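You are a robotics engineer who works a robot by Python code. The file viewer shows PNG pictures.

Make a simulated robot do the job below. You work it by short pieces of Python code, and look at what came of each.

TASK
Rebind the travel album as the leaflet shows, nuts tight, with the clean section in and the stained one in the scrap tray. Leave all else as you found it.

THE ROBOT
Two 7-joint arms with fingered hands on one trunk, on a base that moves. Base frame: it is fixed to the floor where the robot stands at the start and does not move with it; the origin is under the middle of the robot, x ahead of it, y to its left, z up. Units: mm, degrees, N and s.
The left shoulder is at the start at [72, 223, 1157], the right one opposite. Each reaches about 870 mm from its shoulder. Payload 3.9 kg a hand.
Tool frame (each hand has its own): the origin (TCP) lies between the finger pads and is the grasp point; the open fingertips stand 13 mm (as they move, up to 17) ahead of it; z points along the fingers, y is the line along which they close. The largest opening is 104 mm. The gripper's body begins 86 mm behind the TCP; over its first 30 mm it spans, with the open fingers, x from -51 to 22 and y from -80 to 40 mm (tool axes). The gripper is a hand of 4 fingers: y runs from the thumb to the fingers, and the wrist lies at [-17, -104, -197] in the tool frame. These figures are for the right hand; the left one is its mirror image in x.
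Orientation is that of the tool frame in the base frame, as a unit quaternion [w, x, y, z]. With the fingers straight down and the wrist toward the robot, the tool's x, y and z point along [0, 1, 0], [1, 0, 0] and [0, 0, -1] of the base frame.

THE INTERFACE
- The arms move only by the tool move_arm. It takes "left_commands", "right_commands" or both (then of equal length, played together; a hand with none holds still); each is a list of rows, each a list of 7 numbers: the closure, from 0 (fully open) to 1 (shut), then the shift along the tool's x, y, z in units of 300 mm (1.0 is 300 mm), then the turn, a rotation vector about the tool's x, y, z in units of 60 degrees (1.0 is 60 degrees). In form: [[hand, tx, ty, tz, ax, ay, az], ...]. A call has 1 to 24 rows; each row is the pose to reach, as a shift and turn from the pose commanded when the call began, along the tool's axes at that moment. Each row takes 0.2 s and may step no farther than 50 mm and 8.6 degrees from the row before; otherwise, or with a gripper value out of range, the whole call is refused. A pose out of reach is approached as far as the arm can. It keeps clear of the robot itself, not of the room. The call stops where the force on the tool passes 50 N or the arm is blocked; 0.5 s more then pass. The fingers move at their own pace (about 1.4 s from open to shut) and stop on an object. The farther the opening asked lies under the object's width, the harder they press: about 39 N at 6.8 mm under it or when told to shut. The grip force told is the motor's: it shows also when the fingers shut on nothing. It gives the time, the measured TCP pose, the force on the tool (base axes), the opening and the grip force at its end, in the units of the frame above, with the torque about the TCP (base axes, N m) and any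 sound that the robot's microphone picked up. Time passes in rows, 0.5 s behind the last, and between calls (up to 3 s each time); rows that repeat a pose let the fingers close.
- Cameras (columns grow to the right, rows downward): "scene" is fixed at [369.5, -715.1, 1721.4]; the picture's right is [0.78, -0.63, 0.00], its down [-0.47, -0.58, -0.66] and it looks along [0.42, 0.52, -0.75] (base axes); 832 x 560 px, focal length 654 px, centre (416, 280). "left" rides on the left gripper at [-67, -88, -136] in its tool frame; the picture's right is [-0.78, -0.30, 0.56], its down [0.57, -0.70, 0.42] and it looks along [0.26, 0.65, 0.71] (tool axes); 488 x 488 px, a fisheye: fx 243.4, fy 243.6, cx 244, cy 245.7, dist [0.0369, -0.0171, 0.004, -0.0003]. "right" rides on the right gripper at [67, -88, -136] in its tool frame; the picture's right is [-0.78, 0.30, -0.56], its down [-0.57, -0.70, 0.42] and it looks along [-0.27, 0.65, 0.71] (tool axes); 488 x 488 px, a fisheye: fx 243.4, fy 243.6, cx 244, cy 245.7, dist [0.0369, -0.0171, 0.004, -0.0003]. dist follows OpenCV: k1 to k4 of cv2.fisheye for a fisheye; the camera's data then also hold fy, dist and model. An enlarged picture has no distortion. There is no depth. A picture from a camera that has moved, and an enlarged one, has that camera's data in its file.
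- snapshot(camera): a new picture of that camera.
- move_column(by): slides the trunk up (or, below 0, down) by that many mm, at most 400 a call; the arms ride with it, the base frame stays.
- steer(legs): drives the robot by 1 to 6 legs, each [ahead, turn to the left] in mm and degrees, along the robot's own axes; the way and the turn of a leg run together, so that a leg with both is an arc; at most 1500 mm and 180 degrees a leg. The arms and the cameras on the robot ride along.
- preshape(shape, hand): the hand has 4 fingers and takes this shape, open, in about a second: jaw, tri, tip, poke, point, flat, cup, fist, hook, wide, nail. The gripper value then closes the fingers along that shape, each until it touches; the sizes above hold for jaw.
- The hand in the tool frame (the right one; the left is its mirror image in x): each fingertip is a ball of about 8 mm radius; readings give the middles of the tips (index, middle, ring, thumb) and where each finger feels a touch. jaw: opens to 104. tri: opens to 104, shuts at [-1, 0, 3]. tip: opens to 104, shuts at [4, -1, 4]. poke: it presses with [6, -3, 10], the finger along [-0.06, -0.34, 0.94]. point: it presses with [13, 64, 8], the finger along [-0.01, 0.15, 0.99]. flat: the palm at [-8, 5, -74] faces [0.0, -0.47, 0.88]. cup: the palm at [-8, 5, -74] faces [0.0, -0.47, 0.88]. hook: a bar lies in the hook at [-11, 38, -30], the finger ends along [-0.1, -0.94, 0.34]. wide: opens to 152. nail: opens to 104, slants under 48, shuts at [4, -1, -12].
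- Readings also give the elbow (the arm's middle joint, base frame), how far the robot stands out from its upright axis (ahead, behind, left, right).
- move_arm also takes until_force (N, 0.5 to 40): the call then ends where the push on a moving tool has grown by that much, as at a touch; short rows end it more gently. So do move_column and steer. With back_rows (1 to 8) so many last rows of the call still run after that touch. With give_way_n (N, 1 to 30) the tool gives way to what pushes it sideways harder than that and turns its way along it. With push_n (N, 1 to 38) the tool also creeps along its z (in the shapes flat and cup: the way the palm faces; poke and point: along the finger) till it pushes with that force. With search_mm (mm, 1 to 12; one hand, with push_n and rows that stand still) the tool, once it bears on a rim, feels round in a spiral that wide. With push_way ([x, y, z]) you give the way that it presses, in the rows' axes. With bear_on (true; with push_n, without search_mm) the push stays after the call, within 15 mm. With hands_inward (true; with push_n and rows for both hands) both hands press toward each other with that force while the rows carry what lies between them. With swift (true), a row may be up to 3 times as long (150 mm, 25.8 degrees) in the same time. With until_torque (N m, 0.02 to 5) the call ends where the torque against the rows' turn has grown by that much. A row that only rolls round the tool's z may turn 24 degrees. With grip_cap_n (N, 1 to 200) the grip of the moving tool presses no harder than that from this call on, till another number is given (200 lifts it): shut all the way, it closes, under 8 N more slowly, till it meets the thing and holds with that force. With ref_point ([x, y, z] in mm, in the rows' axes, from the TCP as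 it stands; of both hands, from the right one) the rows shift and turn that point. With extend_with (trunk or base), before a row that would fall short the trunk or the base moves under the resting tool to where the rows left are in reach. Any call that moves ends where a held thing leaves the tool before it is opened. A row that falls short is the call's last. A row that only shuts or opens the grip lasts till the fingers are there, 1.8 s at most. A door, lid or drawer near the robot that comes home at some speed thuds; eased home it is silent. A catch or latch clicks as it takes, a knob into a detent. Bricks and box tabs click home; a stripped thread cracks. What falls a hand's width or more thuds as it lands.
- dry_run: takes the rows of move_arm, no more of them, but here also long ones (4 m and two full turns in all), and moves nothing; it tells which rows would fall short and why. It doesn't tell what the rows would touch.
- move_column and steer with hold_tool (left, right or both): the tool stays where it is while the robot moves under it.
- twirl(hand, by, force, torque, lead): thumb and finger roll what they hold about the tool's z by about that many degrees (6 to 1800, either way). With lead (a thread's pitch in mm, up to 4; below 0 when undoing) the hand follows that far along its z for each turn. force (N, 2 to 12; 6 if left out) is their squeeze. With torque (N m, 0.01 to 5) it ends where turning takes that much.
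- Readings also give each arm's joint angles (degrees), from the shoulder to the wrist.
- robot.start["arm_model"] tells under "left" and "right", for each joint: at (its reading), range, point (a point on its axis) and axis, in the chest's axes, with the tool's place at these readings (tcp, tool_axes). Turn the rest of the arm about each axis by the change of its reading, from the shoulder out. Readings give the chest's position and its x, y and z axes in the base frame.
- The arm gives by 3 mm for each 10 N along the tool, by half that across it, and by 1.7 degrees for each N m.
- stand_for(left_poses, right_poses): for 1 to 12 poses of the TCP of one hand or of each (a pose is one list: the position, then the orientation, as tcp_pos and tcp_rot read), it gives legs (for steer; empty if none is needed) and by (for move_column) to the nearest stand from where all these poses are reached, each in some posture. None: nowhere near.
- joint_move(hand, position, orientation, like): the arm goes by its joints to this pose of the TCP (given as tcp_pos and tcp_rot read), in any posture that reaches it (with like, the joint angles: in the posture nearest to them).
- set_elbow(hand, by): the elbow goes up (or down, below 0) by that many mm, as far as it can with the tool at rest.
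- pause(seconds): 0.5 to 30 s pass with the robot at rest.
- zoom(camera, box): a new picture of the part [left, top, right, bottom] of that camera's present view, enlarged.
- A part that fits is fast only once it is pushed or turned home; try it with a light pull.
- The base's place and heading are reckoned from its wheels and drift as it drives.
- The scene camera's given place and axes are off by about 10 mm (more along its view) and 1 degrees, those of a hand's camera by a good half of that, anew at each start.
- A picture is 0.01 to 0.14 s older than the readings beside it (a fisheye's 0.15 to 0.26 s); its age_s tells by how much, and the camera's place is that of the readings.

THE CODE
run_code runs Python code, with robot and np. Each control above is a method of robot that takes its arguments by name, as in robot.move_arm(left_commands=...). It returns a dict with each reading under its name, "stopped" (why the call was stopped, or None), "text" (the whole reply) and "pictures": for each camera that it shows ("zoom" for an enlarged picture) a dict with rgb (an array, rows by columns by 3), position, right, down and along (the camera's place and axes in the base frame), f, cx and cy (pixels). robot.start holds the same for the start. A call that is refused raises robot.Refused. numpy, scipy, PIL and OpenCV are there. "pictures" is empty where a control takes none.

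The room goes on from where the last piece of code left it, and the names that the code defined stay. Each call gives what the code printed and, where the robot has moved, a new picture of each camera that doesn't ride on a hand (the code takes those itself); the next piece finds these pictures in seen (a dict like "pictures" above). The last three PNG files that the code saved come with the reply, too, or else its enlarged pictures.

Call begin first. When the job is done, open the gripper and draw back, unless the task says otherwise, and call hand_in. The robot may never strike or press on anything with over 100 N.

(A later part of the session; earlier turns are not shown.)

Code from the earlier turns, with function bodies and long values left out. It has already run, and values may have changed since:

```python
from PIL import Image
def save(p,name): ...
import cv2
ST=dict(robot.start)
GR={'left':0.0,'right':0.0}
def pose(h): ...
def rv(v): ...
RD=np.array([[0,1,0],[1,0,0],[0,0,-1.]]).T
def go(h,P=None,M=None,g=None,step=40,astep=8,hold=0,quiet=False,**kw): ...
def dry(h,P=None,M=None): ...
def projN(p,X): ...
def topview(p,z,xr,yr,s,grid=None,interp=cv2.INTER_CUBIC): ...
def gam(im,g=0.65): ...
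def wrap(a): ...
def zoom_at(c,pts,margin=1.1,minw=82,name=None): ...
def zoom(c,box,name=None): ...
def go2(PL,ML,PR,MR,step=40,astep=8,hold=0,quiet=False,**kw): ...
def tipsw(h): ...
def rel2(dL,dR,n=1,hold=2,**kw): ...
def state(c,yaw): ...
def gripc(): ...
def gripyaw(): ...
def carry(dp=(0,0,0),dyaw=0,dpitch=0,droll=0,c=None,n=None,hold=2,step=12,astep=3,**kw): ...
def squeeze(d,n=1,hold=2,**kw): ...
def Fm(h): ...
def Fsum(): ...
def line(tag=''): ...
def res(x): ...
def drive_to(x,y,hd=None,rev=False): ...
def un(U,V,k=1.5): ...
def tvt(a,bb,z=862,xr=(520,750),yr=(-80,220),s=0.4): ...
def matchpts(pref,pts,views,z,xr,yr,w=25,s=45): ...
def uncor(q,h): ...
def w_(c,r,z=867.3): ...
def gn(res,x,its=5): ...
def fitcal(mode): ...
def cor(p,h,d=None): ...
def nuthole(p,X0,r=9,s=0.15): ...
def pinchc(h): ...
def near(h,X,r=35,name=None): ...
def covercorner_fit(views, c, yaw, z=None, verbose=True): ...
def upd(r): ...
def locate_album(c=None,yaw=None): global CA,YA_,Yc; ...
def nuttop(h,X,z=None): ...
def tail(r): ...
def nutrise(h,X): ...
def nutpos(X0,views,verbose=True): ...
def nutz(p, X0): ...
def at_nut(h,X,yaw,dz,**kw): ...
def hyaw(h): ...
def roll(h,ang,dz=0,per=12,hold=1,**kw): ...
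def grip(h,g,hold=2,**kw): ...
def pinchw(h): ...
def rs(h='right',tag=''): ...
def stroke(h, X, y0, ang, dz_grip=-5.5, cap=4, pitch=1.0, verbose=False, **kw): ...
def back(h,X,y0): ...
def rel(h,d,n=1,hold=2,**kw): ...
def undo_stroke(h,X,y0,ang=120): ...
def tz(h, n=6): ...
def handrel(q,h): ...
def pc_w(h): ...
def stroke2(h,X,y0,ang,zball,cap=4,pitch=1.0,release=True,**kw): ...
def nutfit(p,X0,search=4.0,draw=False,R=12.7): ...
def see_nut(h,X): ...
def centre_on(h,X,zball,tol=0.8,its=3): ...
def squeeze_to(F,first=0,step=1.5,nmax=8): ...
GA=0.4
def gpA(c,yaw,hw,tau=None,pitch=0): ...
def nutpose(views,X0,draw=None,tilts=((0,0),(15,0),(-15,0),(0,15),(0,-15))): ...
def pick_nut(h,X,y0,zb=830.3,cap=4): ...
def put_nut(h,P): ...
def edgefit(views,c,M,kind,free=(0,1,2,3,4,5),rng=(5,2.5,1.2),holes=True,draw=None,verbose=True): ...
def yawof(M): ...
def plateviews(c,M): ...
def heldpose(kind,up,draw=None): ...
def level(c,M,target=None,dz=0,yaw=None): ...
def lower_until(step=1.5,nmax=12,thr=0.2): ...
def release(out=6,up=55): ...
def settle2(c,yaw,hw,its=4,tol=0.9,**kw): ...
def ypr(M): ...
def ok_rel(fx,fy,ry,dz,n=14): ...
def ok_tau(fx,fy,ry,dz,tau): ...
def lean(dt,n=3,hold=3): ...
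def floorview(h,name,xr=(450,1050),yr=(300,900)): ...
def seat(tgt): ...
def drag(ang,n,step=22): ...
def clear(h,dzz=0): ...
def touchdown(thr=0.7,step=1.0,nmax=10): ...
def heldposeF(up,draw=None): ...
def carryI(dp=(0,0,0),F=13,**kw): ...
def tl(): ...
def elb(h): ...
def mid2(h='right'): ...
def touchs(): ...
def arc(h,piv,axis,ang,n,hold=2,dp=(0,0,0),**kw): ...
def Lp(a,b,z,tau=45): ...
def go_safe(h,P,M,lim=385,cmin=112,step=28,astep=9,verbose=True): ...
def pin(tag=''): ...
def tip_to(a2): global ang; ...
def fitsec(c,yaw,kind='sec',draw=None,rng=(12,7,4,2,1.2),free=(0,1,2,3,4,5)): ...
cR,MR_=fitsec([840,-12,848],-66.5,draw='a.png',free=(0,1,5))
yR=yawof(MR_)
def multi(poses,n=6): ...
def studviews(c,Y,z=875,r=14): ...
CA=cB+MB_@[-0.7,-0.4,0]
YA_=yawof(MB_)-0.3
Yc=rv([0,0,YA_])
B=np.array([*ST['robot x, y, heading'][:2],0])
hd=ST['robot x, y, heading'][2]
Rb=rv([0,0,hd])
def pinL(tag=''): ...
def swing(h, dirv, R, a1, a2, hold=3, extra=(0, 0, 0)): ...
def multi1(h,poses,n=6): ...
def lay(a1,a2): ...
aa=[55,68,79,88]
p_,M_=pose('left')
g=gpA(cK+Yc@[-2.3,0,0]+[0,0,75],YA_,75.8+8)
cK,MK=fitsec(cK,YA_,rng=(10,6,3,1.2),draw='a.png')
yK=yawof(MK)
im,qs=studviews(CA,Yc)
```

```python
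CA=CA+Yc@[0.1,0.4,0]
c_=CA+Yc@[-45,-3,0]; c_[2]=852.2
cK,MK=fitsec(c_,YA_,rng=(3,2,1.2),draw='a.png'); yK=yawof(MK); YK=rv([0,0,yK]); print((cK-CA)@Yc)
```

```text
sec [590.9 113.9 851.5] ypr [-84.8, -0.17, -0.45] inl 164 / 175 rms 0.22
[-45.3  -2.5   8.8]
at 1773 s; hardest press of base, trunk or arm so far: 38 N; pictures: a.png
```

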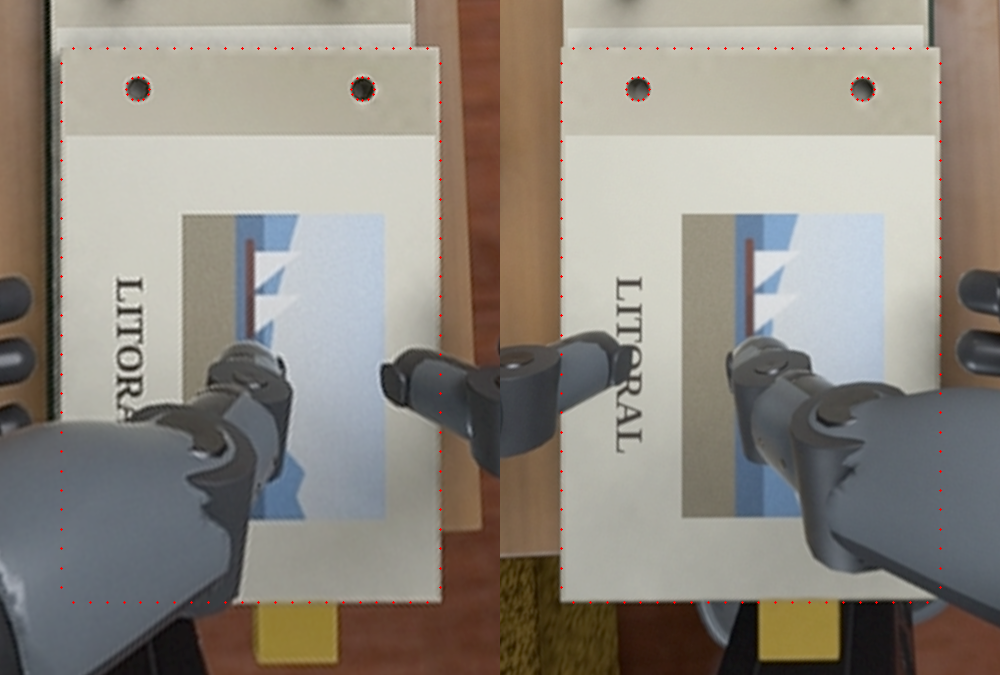

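```python
cg=CA*[1,1,0]+Yc@[-45.3-2.2,0,849.0]
go2(*gpA(cg+[0,0,12],YA_,75.8+7),step=12,hold=2,quiet=True)
settle2(cg,YA_,75.8+5.5); state(cg,YA_)
squeeze_to(10,first=5.5); state(cg,YA_)
for i in range(3):
    carry(dp=[0,0,2.5],hold=4); line(i)
state(cg,YA_)
def heldp(kind,up,draw=None,rng=(4,2,1.2),da=2.2):
    Yy=rv([0,0,gripyaw()]); c=gripc()+Yy@[da,0,up]; pts=[c+Yy@[a,b_,0] for a in (-115,118) for b_ in (-84,84)]
    vs=[zoom_at(h,pts,1.0)[1] for h in ('left','right')]
    c1,M1=edgefit(vs,c,Yy,kind,draw=draw,rng=rng); print('   rel grip',(c1-gripc())@Yy,'rel album',(c1-CA)@Yc,round(wrap(yawof(M1)-YA_),2)); return c1,M1
c,M=heldp('sec',2.5,'a.png')
```

```text
left [22.3 88.4 -0.1] [ 1.  86.4 -2.2] [-21.3  88.4  -0.2] F [-0.6  0.3 -0.2] T [0.01, -0.01, 0.0] y [39.0, 38.6, 39.4, -40.5] gf 0.1
  right [ 21.2 -89.8   0.7] [  0.2 -88.8  -1.3] [-21.3 -89.9   0.9] F [ 0.3  0.2 -0.2] T [0.01, -0.0, -0.01] y [39.0, 39.1, 38.7, -40.6] gf 0.2
   ['stops so far: 1']
squeezed grip [593.3 116.8 849.9] Fsum [-0.3  1.4  0.4] sq 9.4 fz 0.8 -0.4  
  left [20.9 82.4  0.9] [ 1.  81.7 -2.4] [-20.8  81.9  -0.5] F [-0.2 10.1  0.8] T [0.26, 0.06, -0.14] y [38.7, 40.1, 39.5, -40.5] gf 0.1
  right [ 20.2 -81.7   1.4] [ -0.9 -81.1  -1.4] [-22.3 -81.8   1.7] F [-0.1 -8.7 -0.3] T [-0.19, 0.02, 0.06] y [39.0, 39.9, 38.7, -40.6] gf 0.0
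   ['left_touch: [[-9.2, 33.7, 7.1], [12.2, 36.3, 7.7], [32.9, 34.9, 3.8], -]', 'right_touch: [[9.8, 34.6, 6.7], [-12.0, 35.1, 7.4], [-33.8, 34.1, 4.1], -]', 'stops so far: 1']
0 grip [592.8 116.7 853. ] Fsum [ 0.   0.7 -2.2] sq 9.5 fz -1.2 -1.0  
1 grip [593.2 115.8 853.7] Fsum [-0.  -0.  -1.8] sq 10.7 fz -0.9 -0.8  
2 grip [594.1 116.5 856.1] Fsum [-0.1 -0.1 -1.9] sq 10.0 fz -1.0 -1.0  
  left [21.6 83.9  5.6] [ 1.1 81.5  4.5] [-22.   82.6   6.5] F [-0.4 10.  -1. ] T [0.2, 0.0, -0.07] y [40.1, 38.9, 38.9, -40.5] gf 0.2
  right [ 21.4 -80.9   7.8] [ -0.1 -79.9   7.1] [-21.6 -81.8   8.6] F [  0.3 -10.   -1. ] T [-0.24, -0.03, 0.06] y [38.5, 38.0, 38.7, -40.6] gf 0.1
   ['left_touch: [[-10.5, 33.0, 7.2], [11.0, 35.5, 7.1], [33.5, 33.7, 2.9], -]', 'right_touch: [[10.2, 33.1, 8.7], [-10.9, 34.6, 7.4], [-33.2, 33.4, 3.8], -]', 'stops so far: 1']
sec [593.7 113.3 859.2] ypr [-84.24, 1.36, -0.04] inl 134 / 172 rms 0.22
   rel grip [ 3.2 -0.7  3. ] rel album [-44.4   0.2  16.5] 0.1
at 1784 s; hardest press of base, trunk or arm so far: 38 N; pictures: scene, a.png
```

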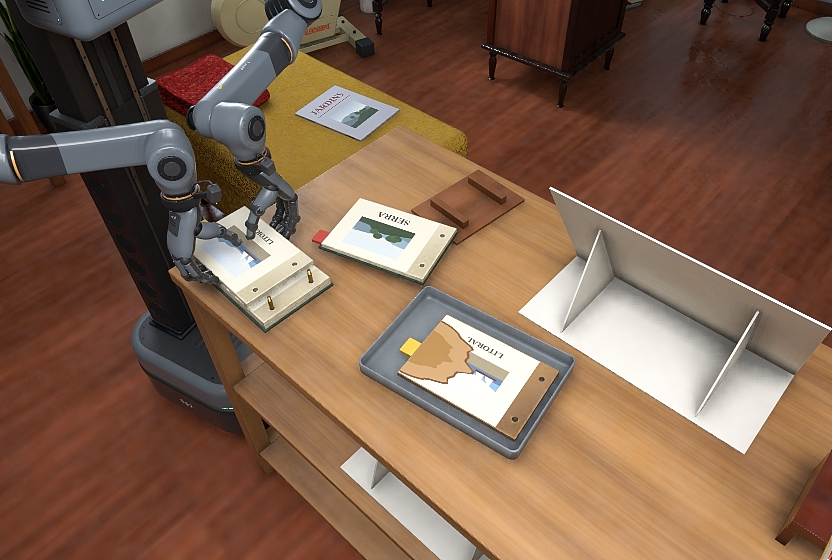

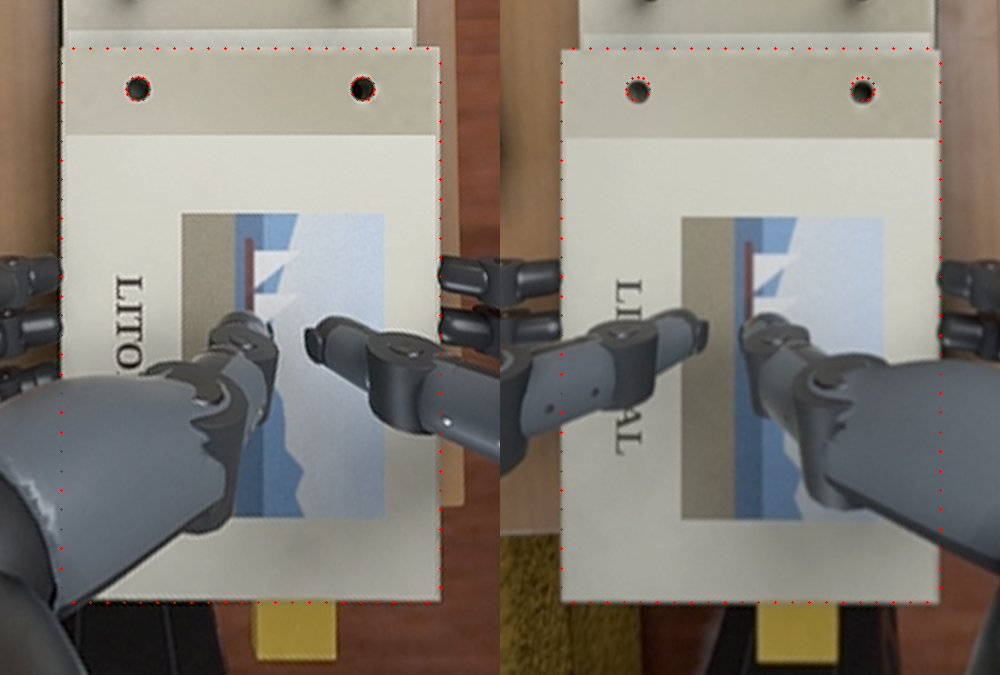

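```python
carry(dp=[0,0,35],step=7,hold=2); line('up')
carry(dp=Yc@[44.4,-0.2,0],step=7,hold=3); line('fwd')
c,M=heldp('sec',3.0)
def holeviews(c,M,name,zs=875):
    # both holes, each seen by the camera above it, mapped on the plate's top; marks: hole centre (red), where a centred stud tip would show (green)
    ims=[]
    for s,h in ((1,'left'),(-1,'right')):
        X=c+M@[95,45*s,0]; q=zoom_at(h,[X+[dx,dy,0] for dx in (-14,14) for dy in (-14,14)],1.0)[1]
        aa=np.arange(10,-10,-0.045); A_,B_=np.meshgrid(aa,aa,indexing='ij'); W=X+A_[...,None]*M[:,0]+B_[...,None]*M[:,1]; u,v=projN(q,W)
        im=gam(cv2.remap(np.ascontiguousarray(q['rgb']),u.astype(np.float32),v.astype(np.float32),cv2.INTER_CUBIC),0.55).copy(); n0=10/0.045
        cam=np.array(q['position']); T=np.array([X[0],X[1],zs]); t=((X-cam)@M[:,2])/((T-cam)@M[:,2]); d=(cam+(T-cam)*t-X)@M
        for k in range(-10,11,1):
            j=int(n0+k/0.045); cv2.line(im,(j,0),(j,6),(0,255,255),1); cv2.line(im,(0,j),(6,j),(0,255,255),1)
        cv2.circle(im,(int(n0),int(n0)),int(4.65/0.045),(255,0,0),1); cv2.circle(im,(int(n0-d[1]/0.045),int(n0-d[0]/0.045)),int(2*t/0.045),(0,255,0),1); ims.append(im)
    Image.fromarray(np.hstack(ims)).save(name)
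level(c,M,target=CA,dz=889.5-c[2],yaw=YA_); line('level')
c,M=heldp('sec',3.0); holeviews(c,M,'a.png')
```

```text
up grip [593.7 115.7 891.9] Fsum [-0.3 -0.  -1.6] sq 10.3 fz -0.9 -0.7  
fwd grip [597.6  71.7 892.2] Fsum [ 0.3 -0.1 -2. ] sq 9.9 fz -1.2 -0.9  
sec [597.8  69.6 894.6] ypr [-84.4, -0.37, -0.24] inl 145 / 199 rms 0.22
   rel grip [ 2.1 -0.   2.4] rel album [-0.6 -0.  51.9] -0.06
level grip [597.6  71.2 887.5] Fsum [ 0.3 -0.1 -2.1] sq 9.7 fz -1.1 -1.0  
sec [597.7  69.2 889.6] ypr [-84.32, 1.11, 0.03] inl 147 / 186 rms 0.19
   rel grip [ 2.  -0.2  2. ] rel album [-0.2 -0.2 46.9] 0.01
at 1790 s; hardest press of base, trunk or arm so far: 38 N; pictures: scene, a.png
```

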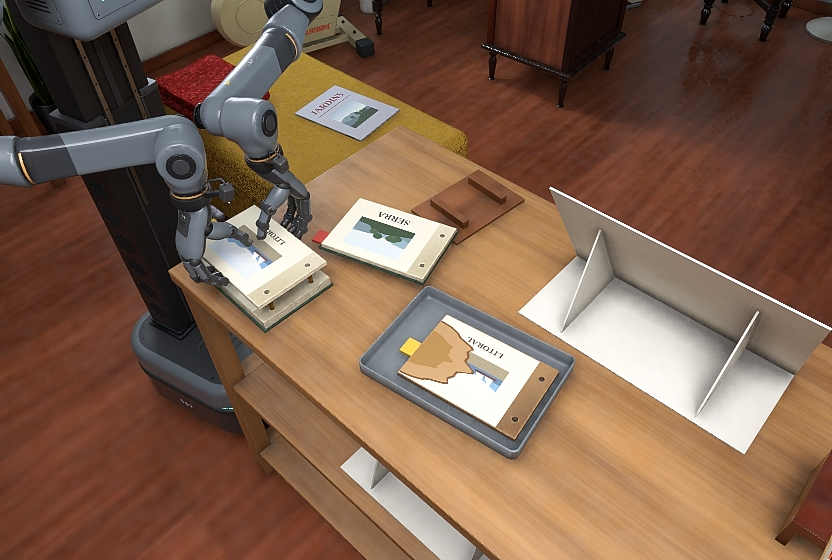

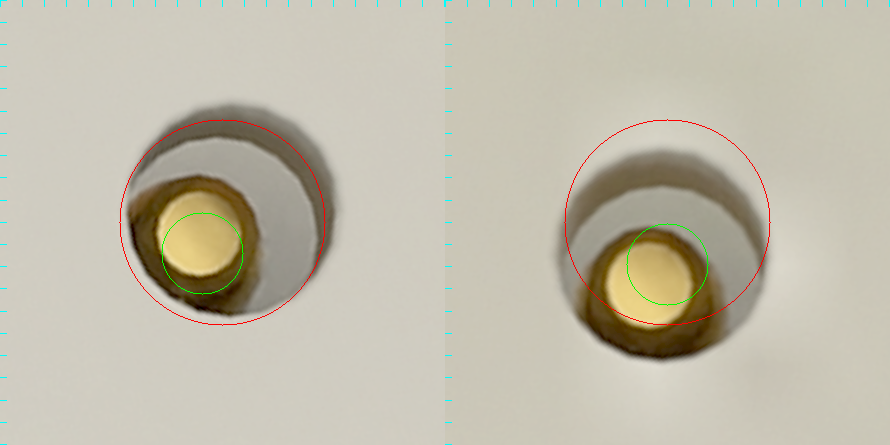

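```python
carry(dp=Yc@[0.45,0.55,-6],dpitch=-0.5,n=3,hold=3); line('in')
def sink(ztop,up,step=2.5,nmax=16,stop=0.0):
    for i in range(nmax):
        rem=gripc()[2]+up-ztop
        carry(dp=[0,0,-(step if rem>4 else 1.2)],n=1,hold=4); f=line(i)
        if f[2]>stop or np.hypot(f[0],f[1])>2.5: return False
        if np.hypot(f[0],f[1])>0.8: carry(dp=rv([0,0,gripyaw()])@[0.25*f[0],0.2*f[1],0],hold=2)
        if rem<-3: return True
    return None
print(sink(852.2,2.5,nmax=6))
c,M=heldp('sec',2.5); holeviews(c,M,'a.png')
```

```text
in grip [597.6  70.8 881.1] Fsum [ 0.1 -0.3 -2.3] sq 9.8 fz -1.4 -0.9  
0 grip [598.2  70.1 877.7] Fsum [ 0.2  0.3 -2.1] sq 9.9 fz -1.0 -1.0  
1 grip [597.4  70.  876.2] Fsum [ 0.  -0.3 -2.2] sq 9.3 fz -1.3 -0.9  
2 grip [598.1  70.6 873.4] Fsum [ 0.2  0.2 -2.3] sq 9.8 fz -1.2 -1.1  
3 grip [597.6  70.3 869.6] Fsum [-0.1  0.  -2.2] sq 9.8 fz -1.1 -1.0  
4 grip [598.4  71.2 868.2] Fsum [-0.1 -0.2 -1.9] sq 9.9 fz -1.1 -0.8  
5 grip [597.2  70.6 866.2] Fsum [ 0.1 -0.2 -2.1] sq 9.6 fz -1.0 -1.2  
None
sec [597.7  67.6 867.7] ypr [-84.67, 0.3, -0.69] inl 180 / 212 rms 0.28
   rel grip [3.  0.2 1.5] rel album [ 1.4 -0.3 25. ] -0.33
at 1799 s; hardest press of base, trunk or arm so far: 38 N; pictures: scene, a.png
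```

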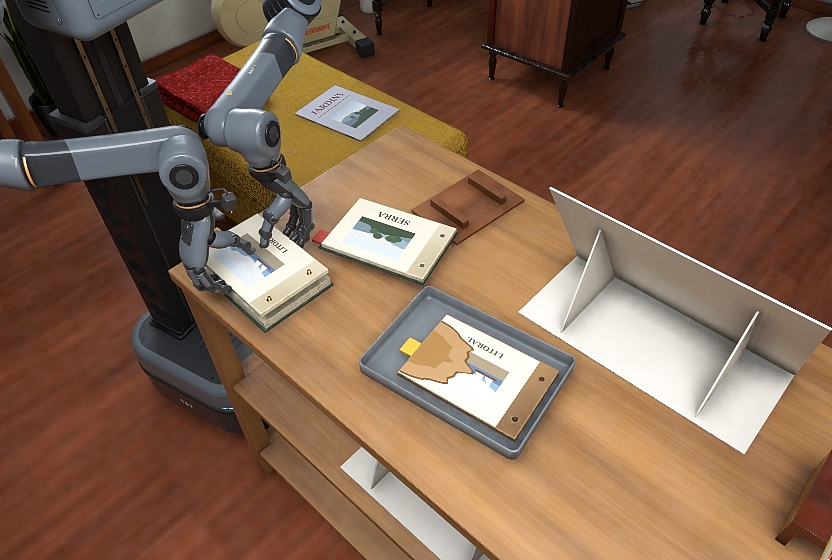

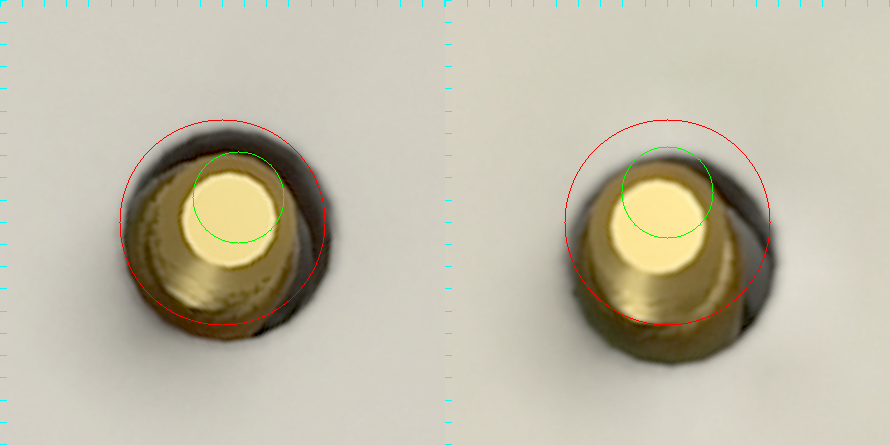

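```python
carry(dp=Yc@[-0.2,0.4,0],hold=1)
print(sink(852.2,2.3,nmax=12))
release(out=5,up=38)
cK,MK=fitsec(CA*[1,1,0]+[0,0,852.2],YA_,rng=(3,2,1.2),draw='a.png'); print((cK-CA)@Yc)
im,qs=studviews(CA,Yc); Image.fromarray(im).save('b.png')
z=zoom('scene',[180,210,350,340],'c.png')
```

```text
0 grip [598.5  70.9 862.5] Fsum [ 0.4 -0.1 -2.2] sq 9.7 fz -1.0 -1.2  
1 grip [598.7  71.  860.3] Fsum [ 0.3  0.  -1.9] sq 9.9 fz -1.1 -0.8  
2 grip [598.6  70.9 858.7] Fsum [ 0.2  0.1 -2. ] sq 10.2 fz -1.0 -1.1  
3 grip [598.4  70.4 855.5] Fsum [ 0.1  0.4 -2.3] sq 10.8 fz -1.2 -1.1  
4 grip [598.2  70.  853.8] Fsum [-0.2  0.1 -2.1] sq 10.4 fz -1.0 -1.1  
5 grip [598.4  70.9 851.4] Fsum [ 0.3 -0.5 -1.9] sq 10.5 fz -1.0 -1.0  
6 grip [598.5  71.5 851. ] Fsum [ 0.3 -0.3 -0.8] sq 10.5 fz -1.3 0.5  
7 grip [597.8  70.9 849.9] Fsum [-0.1  0.3  0.8] sq 10.5 fz -1.2 2.0  
False
loose grip [597.5  71.8 850.4] Fsum [ 0.5  0.4 -0. ] sq 3.6 fz -0.9 0.9  
up grip [598.1  71.1 888.3] Fsum [-0.3  0.5  0.5] sq 0.0 fz 0.3 0.2  
sec [598.7  69.3 852.5] ypr [-84.27, 0.01, 0.22] inl 156 / 195 rms 0.21
[-0.2  0.9  9.8]
at 1815 s; hardest press of base, trunk or arm so far: 38 N; pictures: scene, a.png, b.png, c.png
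```

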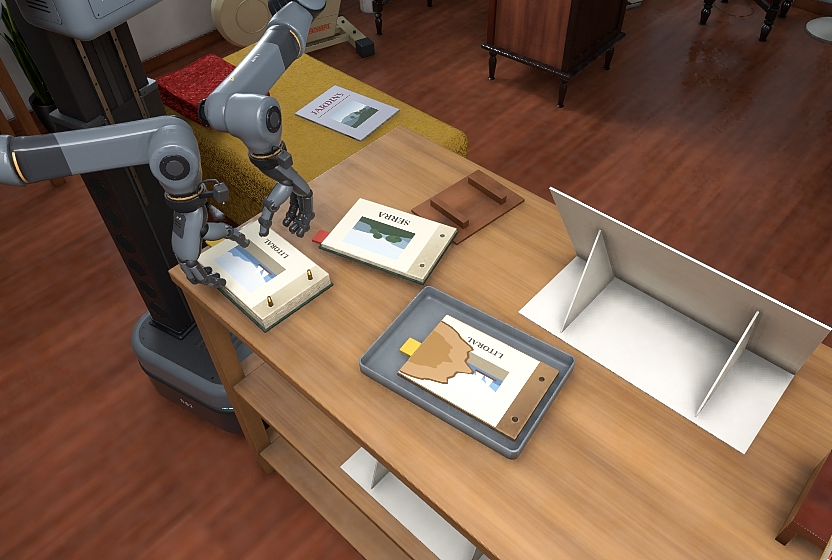

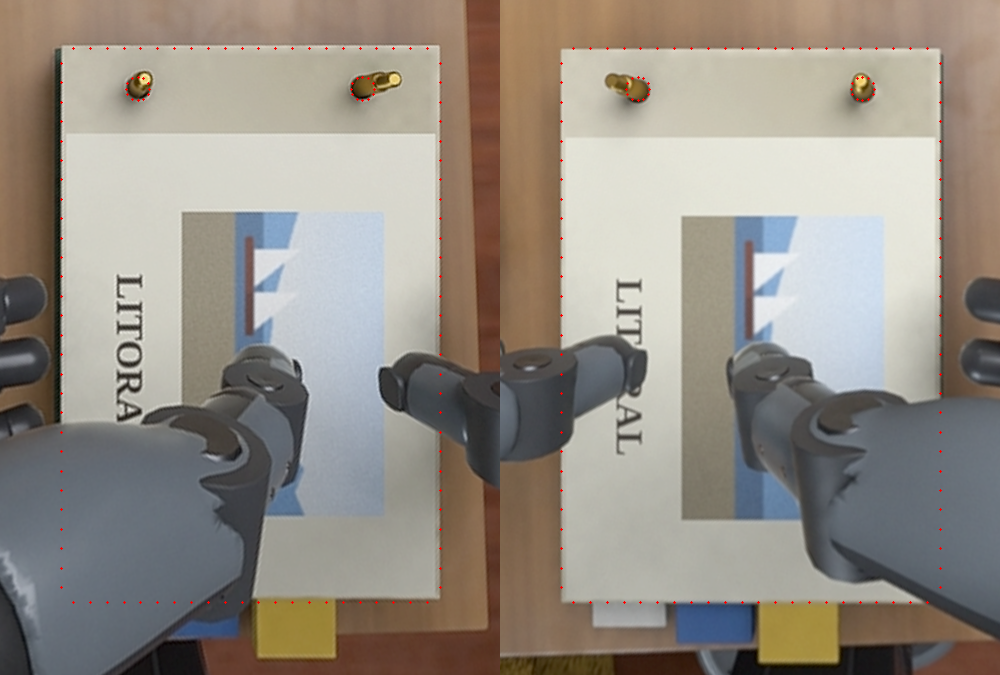

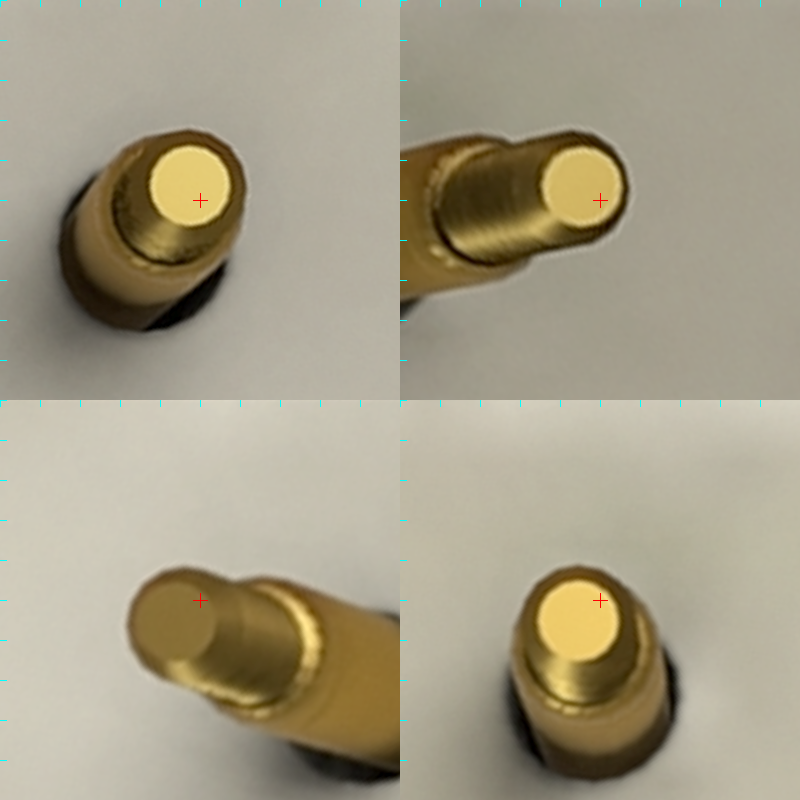

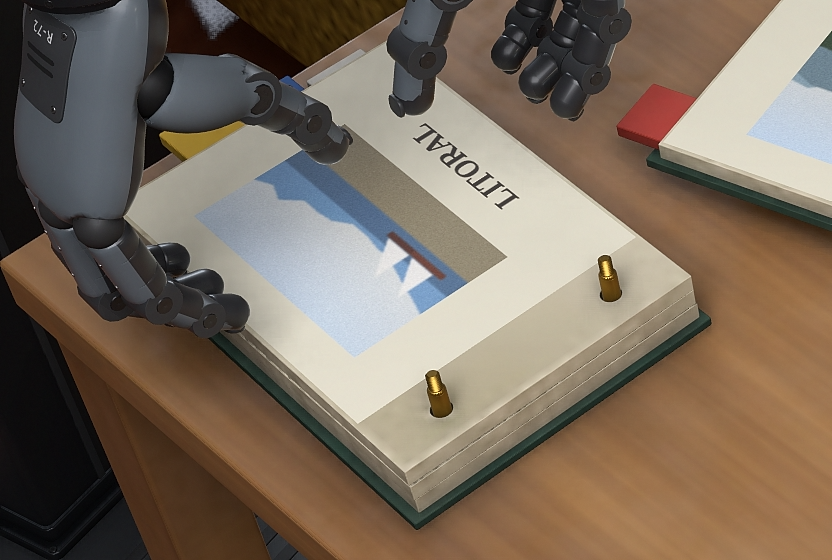

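```python
CA=CA+Yc@[-0.1,0.8,0]
for dz in (0,30):
    z=np.array([0,0,dz])
    print(dz,multi([gpA(cR*[1,1,0]+[0,0,905]+z,yR,82),gpA(cR*[1,1,0]+[0,0,845]+z,yR,74.3),gpA(cR*[1,1,0]+[0,0,900]+z,yR,74.3),gpA(CA*[1,1,0]+[0,0,895]+z,YA_,74.3)])[:500])
```

```text
0 every row is in reach
30 every row is in reach
at 1815 s; hardest press of base, trunk or arm so far: 38 N; pictures: scene
```

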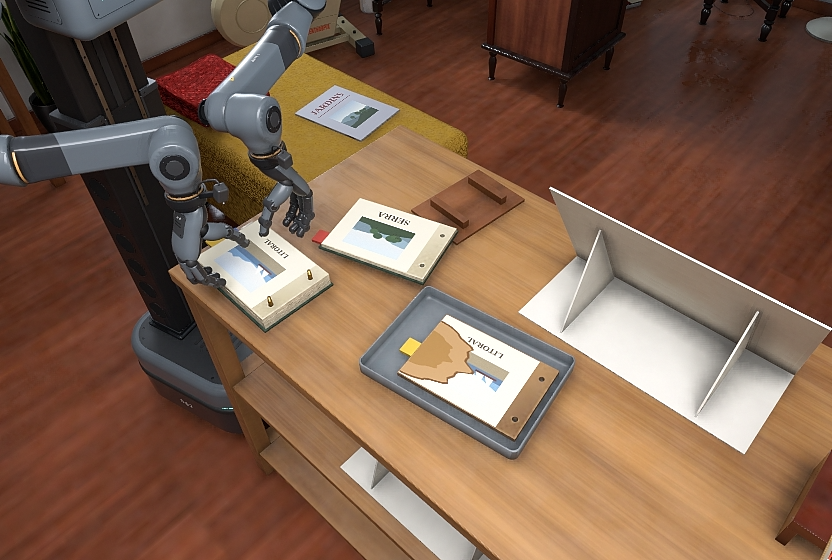

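```python
rel2([0,0,25],[0,0,25],n=2,hold=0)
YR=rv([0,0,yR])
go2(*gpA(cR*[1,1,0]+[0,0,910],yR,75.8+7),step=25,astep=4,quiet=True)
settle2(cR*[1,1,0]+YR@[-2.2,0,0]+[0,0,878],yR,75.8+7)
cR,MR_=fitsec(cR,yR,rng=(3,2,1.2),draw='a.png'); yR=yawof(MR_); YR=rv([0,0,yR])
print(ST['left_joint angles'],ST['right_joint angles'],ST['chest position'])
z=zoom('scene',[300,190,470,300],'c.png')
```

```text
sec [835.9 -23.4 848.7] ypr [-66.05, -0.04, 0.07] inl 196 / 211 rms 0.24
[45.7, 25.7, -59.6, 72.9, 48.1, -81.1, 146.6] [43.8, 17.0, -52.4, 66.8, 39.2, -83.4, 137.5] [604.2, 538.0, 1364.5]
at 1823 s; hardest press of base, trunk or arm so far: 38 N; pictures: scene, a.png, c.png
```

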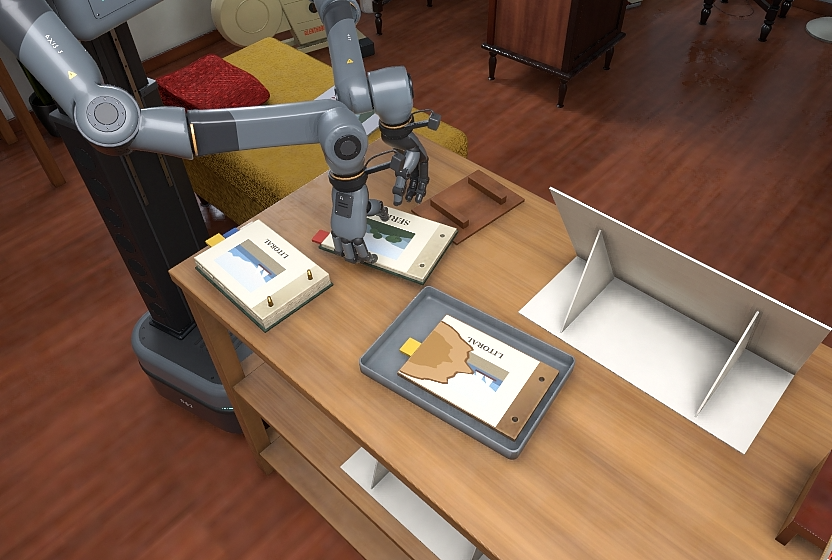

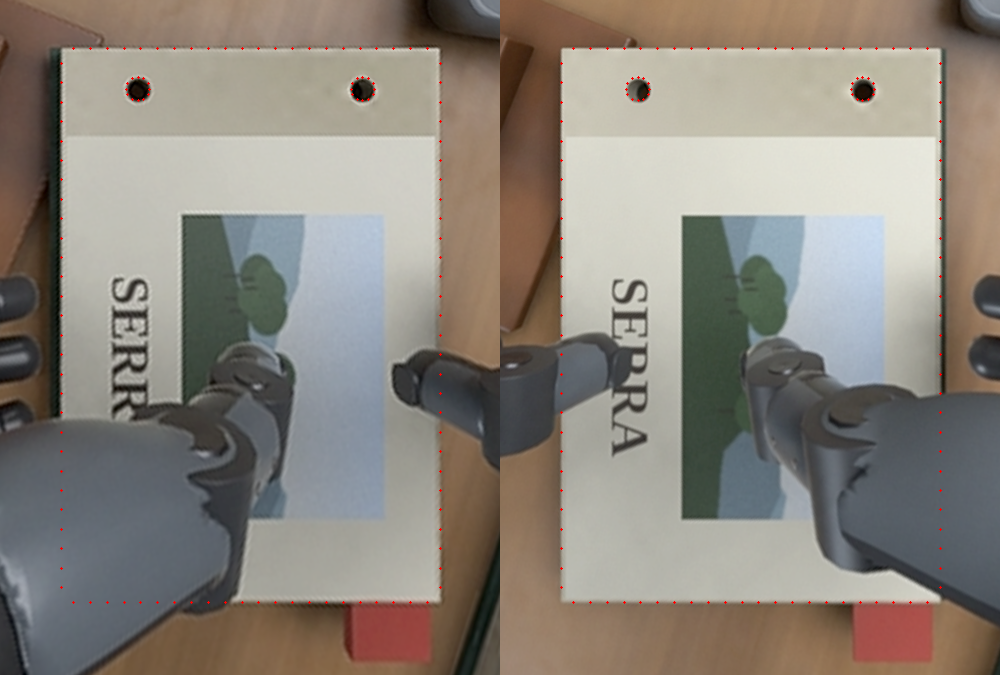

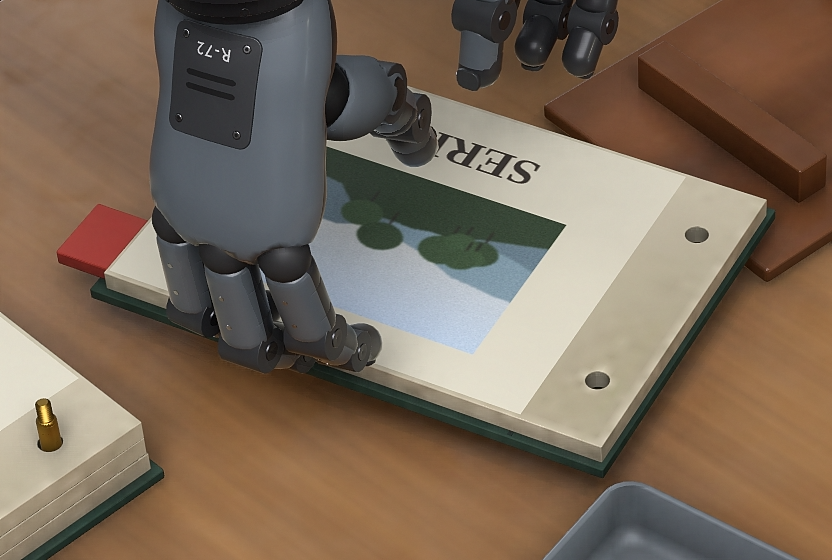

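```python
cg=cR*[1,1,0]+YR@[-2.2,0.3,846.3]
go2(*gpA(cg+[0,0,12],yR,75.8+7),step=12,hold=2,quiet=True)
settle2(cg,yR,75.8+5); state(cg,yR)
squeeze_to(10,first=5); state(cg,yR)
for i in range(3):
    carry(dp=[0,0,2],hold=4); line(i)
state(cg,yR)
c,M=heldp('sec',2.2,'a.png')
z=zoom('scene',[300,190,470,300],'c.png')
```

```text
left [21.6 89.1  0.6] [ 0.4 87.3 -0.5] [-22.4  88.4   1.2] F [-0.3 -0.2 -0.5] T [-0.0, 0.02, 0.02] y [39.2, 38.4, 38.5, -40.5] gf 0.1
  right [ 21.3 -89.2   0. ] [  0.5 -88.6  -2.1] [-22.3 -89.7  -0.2] F [ 0.5  0.  -0. ] T [0.01, 0.03, -0.02] y [38.6, 39.3, 39.2, -40.6] gf 0.1
   ['stops so far: 1']
squeezed grip [836.1 -21.4 846.7] Fsum [-0.8  0.4  0.6] sq 9.8 fz -0.3 0.9  
  left [22.9 86.2 -0.1] [ 1.5 85.8 -1.1] [-21.1  85.4   0.4] F [-0.2 10.  -0.3] T [0.33, -0.02, -0.11] y [39.2, 39.5, 38.5, -40.5] gf 0.1
  right [ 21.6 -84.    0.7] [  1.4 -84.9  -1.9] [-21.9 -84.6   0.6] F [-0.6 -9.6  0.9] T [-0.37, 0.01, 0.1] y [38.6, 40.8, 39.2, -40.6] gf 0.1
   ['left_touch: [-, [16.0, 39.2, 12.7], -, -]', 'right_touch: [-, [-14.9, 40.0, 12.3], -, -]', 'stops so far: 1']
0 grip [835.4 -21.6 847.3] Fsum [ 0.1  0.1 -2.5] sq 10.4 fz -1.4 -1.1  
1 grip [835.  -20.8 849.9] Fsum [ 0.1 -0.1 -3.4] sq 11.5 fz -1.8 -1.6  
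2 grip [836.  -21.8 851. ] Fsum [-0.1  0.1 -3.2] sq 11.6 fz -1.8 -1.4  
  left [24.3 86.5  4.3] [ 3.1 86.6  2.2] [-19.7  85.8   4.9] F [ 0.2 11.6 -1.8] T [0.32, -0.01, -0.16] y [39.2, 40.5, 38.5, -40.5] gf 0.0
  right [ 21.  -84.9   4.7] [  0.1 -83.9   3.4] [-22.5 -85.5   4.6] F [ -0.3 -11.5  -1.4] T [-0.31, -0.01, 0.18] y [38.6, 38.5, 39.2, -40.6] gf 0.0
   ['left_touch: [-, [16.2, 39.3, 13.5], -, -]', 'right_touch: [-, [-16.5, 39.0, 12.8], -, -]', 'stops so far: 1']
sec [837.1 -26.1 851.9] ypr [-66.15, 4.94, -0.37] inl 131 / 143 rms 0.23
   rel grip [ 4.3 -0.7  1. ] rel album [118.3 227.8   9.2] 18.19
at 1834 s; hardest press of base, trunk or arm so far: 38 N; pictures: scene, a.png, c.png
```

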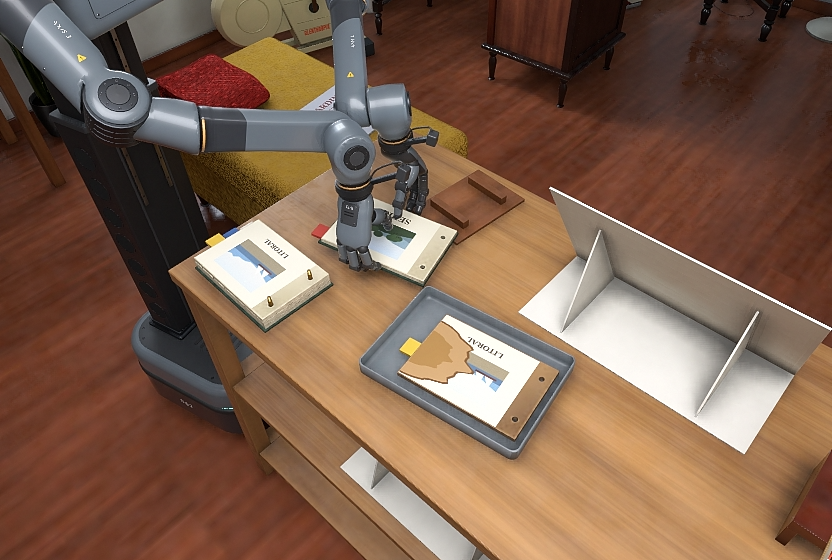

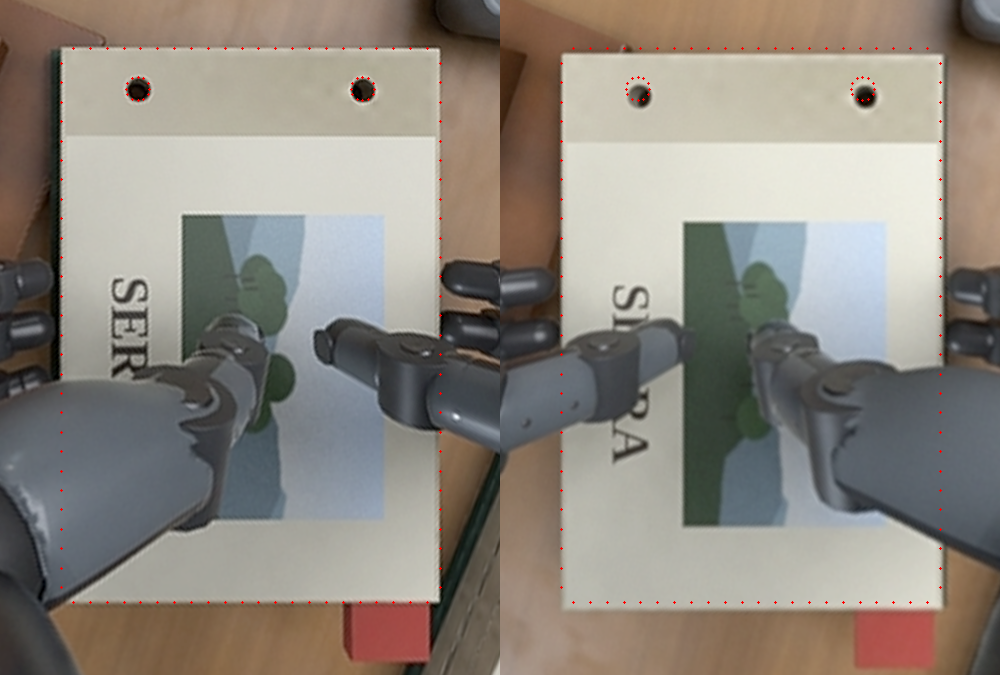

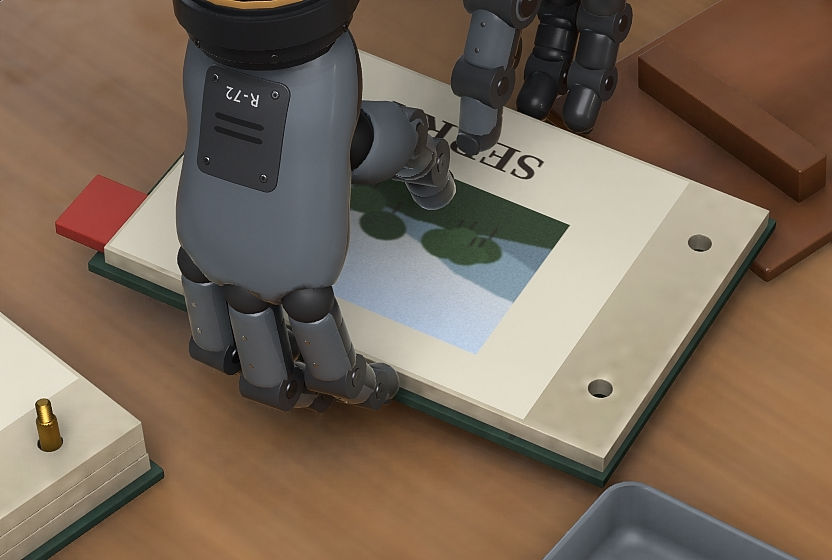

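```python
for i in range(8):
    carry(dp=[0,0,-1.2],hold=4); f=line(i)
    if f[2]>0.2: break
z=zoom('scene',[300,190,470,300],'c.png')
squeeze(-3,n=3,hold=1); squeeze(-3,n=3,hold=2); line('loose'); squeeze(-5,n=3,hold=2); line('out'); rel2([0,0,36],[0,0,36],n=5,hold=2)
cR,MR_=fitsec(cR,yR,rng=(5,3,1.2),draw='a.png'); yR=yawof(MR_); YR=rv([0,0,yR])
z=zoom('scene',[300,190,470,300],'b.png')
```

```text
0 grip [835.4 -21.4 850.4] Fsum [ 0.2 -0.4 -3.5] sq 11.9 fz -1.8 -1.7  
1 grip [835.9 -21.6 849.4] Fsum [-0.1 -0.1 -3.3] sq 11.8 fz -1.6 -1.7  
2 grip [835.8 -20.6 848.8] Fsum [ 0.2  0.2 -3.6] sq 11.6 fz -1.8 -1.8  
3 grip [835.5 -20.9 847.7] Fsum [-0.3  0.2 -3.3] sq 12.3 fz -1.6 -1.6  
4 grip [835.7 -21.  846. ] Fsum [ 0.1  0.1 -2.3] sq 12.0 fz -0.9 -1.4  
5 grip [835.7 -21.1 845.8] Fsum [0.1 0.1 1.4] sq 11.9 fz 0.7 0.6  
loose grip [834.7 -21.2 844.7] Fsum [ 0.2 -0.1 -2.3] sq 6.3 fz -1.1 -1.2  
out grip [834.4 -20.3 846. ] Fsum [-0.   0.6  0.8] sq 0.6 fz 0.0 0.8  
sec [835.9 -22.7 849.8] ypr [-66.46, -0.45, 0.19] inl 144 / 195 rms 0.26
at 1848 s; hardest press of base, trunk or arm so far: 38 N; pictures: scene, c.png, a.png, b.png
```

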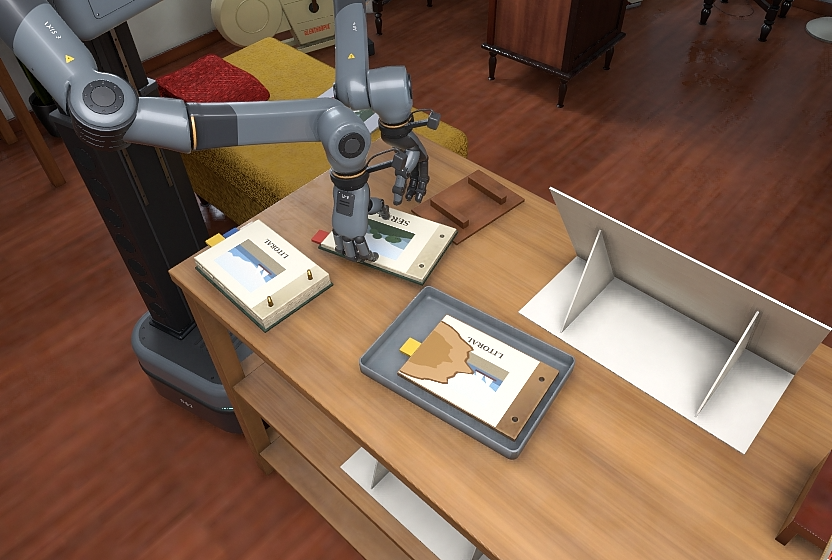

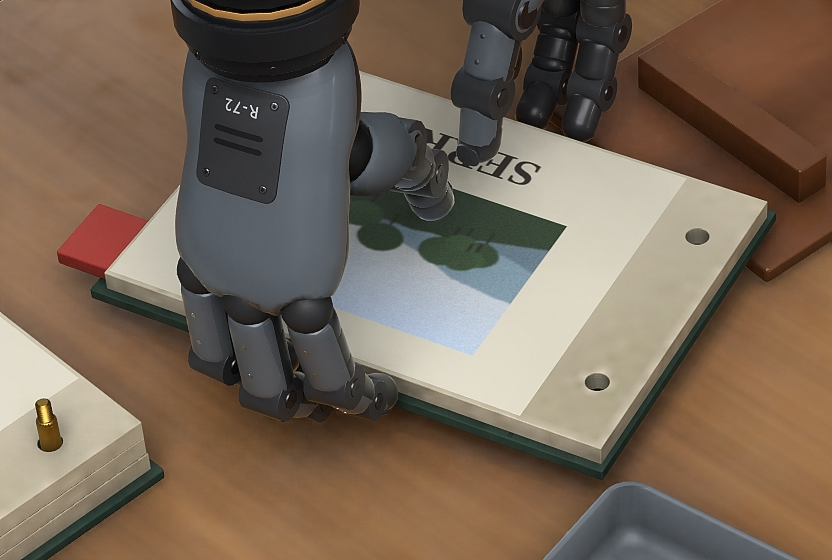

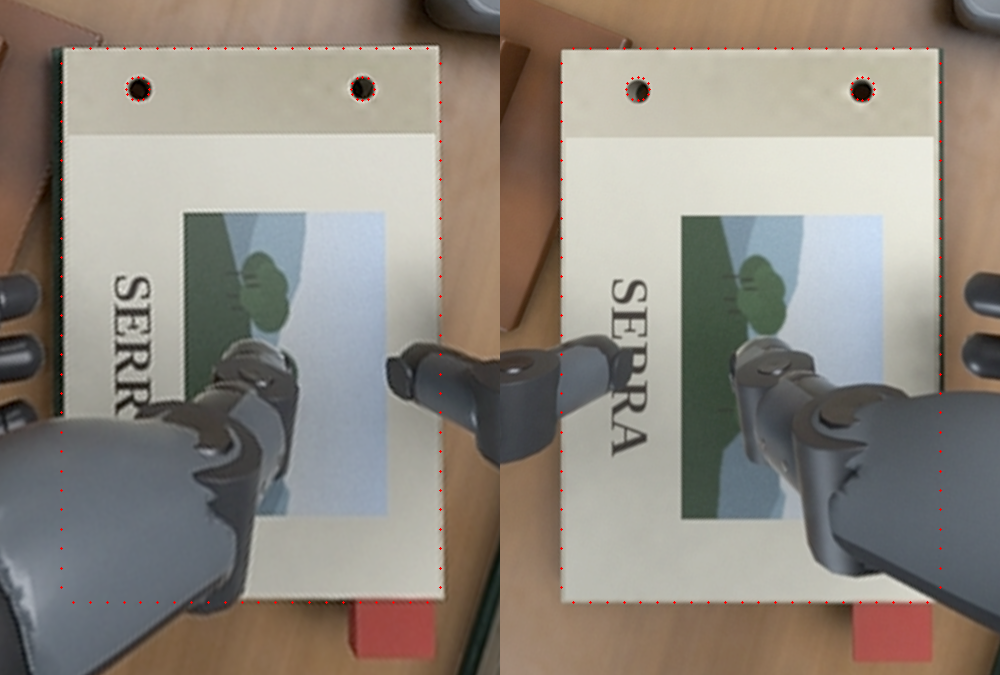

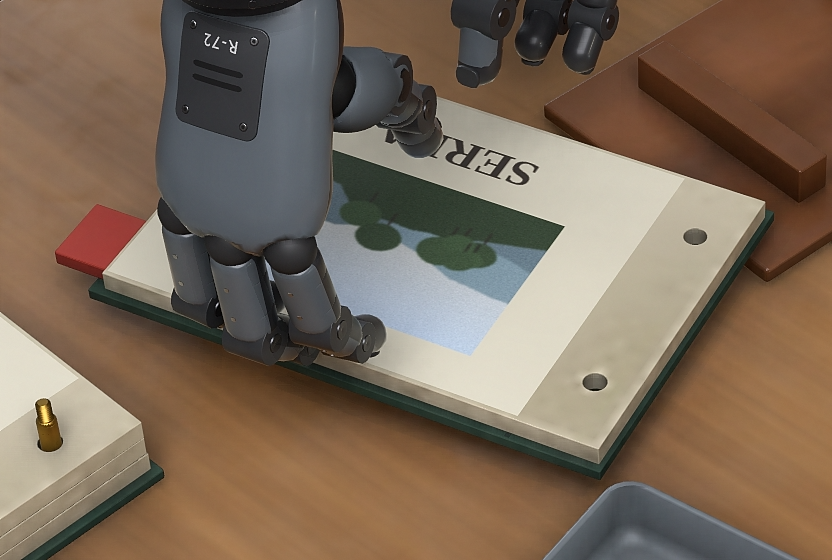

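```python
cR=np.array([835.3,-22.7,848.7]); yR=-66.3; YR=rv([0,0,yR])
rel2([0,0,70],[0,0,70],n=3,hold=0)
g=gpA(B+Rb@[520,230,960],hd+8,80); go('left',g[0],g[1],step=30,astep=6,quiet=True)
TC=cR+YR@[-124,-54.5,-4.75]; print(TC)
PM=np.array([4.8,-0.6,-12.6]); MP=rv([0,0,yR+81])@RD
go('right',TC+Rb@[70,-60,0]+[0,0,130],rv([0,0,hd])@RD,step=30,quiet=True)
Mx=rv([0,0,YA_+81])@RD
ps=[(TC-MP@PM,MP),(cR*[1,1,0]+YR@[90,-54,1140]-MP@PM,MP)]+[(CA*[1,1,0]+Yc@[a,-54.5,z]-Mx@PM,Mx) for a,z in ((72,1135),(-165,856))]
print(multi1('right',ps)[:400])
go('right',TC+[0,0,60]-MP@PM,MP,step=30,hold=1)
upd(robot.preshape(shape='nail',hand='right')); GR['right']=0; grip('right',0.58)
print(ST['right_grip_width'],ST['right_fingertips'],ST['right_joint angles'],elb('right'))
t=tipsw('right'); print((t[[0,3]]-TC)@YR)
q=zoom_at('right',[TC+[x,y,z] for x in (-45,45) for y in (-45,45) for z in (0,50)],1.0)[1]; save(q,'a.png')
Image.fromarray(gam(topview(q,847.2,(TC[0]-40,TC[0]+40),(TC[1]-40,TC[1]+40),0.15,grid=10),0.8)).save('b.png')
```

```text
[735.6  68.9 844. ]
every row is in reach
right t 1856.9 pos [738.1  64.3 891.7] z [0.0, -0.0, -1.0] y [0.97, 0.26, 0.0] F [-0.4, -0.2, -0.5] T [0.01, -0.03, 0.0] w 63.8 gf 0.1 stop None
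42.6 [[10.5, 28.4, -11.7], [-11.0, -4.5, -46.2], [-30.3, -7.2, -53.0], [1.2, -30.0, -13.3]] [84.5, 40.0, -132.9, 93.8, 41.3, 10.5, 34.8] [ 361.6 -317.7 1365. ]
[[ -0.7  30.4  59.4]
 [ -0.4 -28.8  60.8]]
at 1860 s; hardest press of base, trunk or arm so far: 38 N; pictures: scene, a.png, b.png
```

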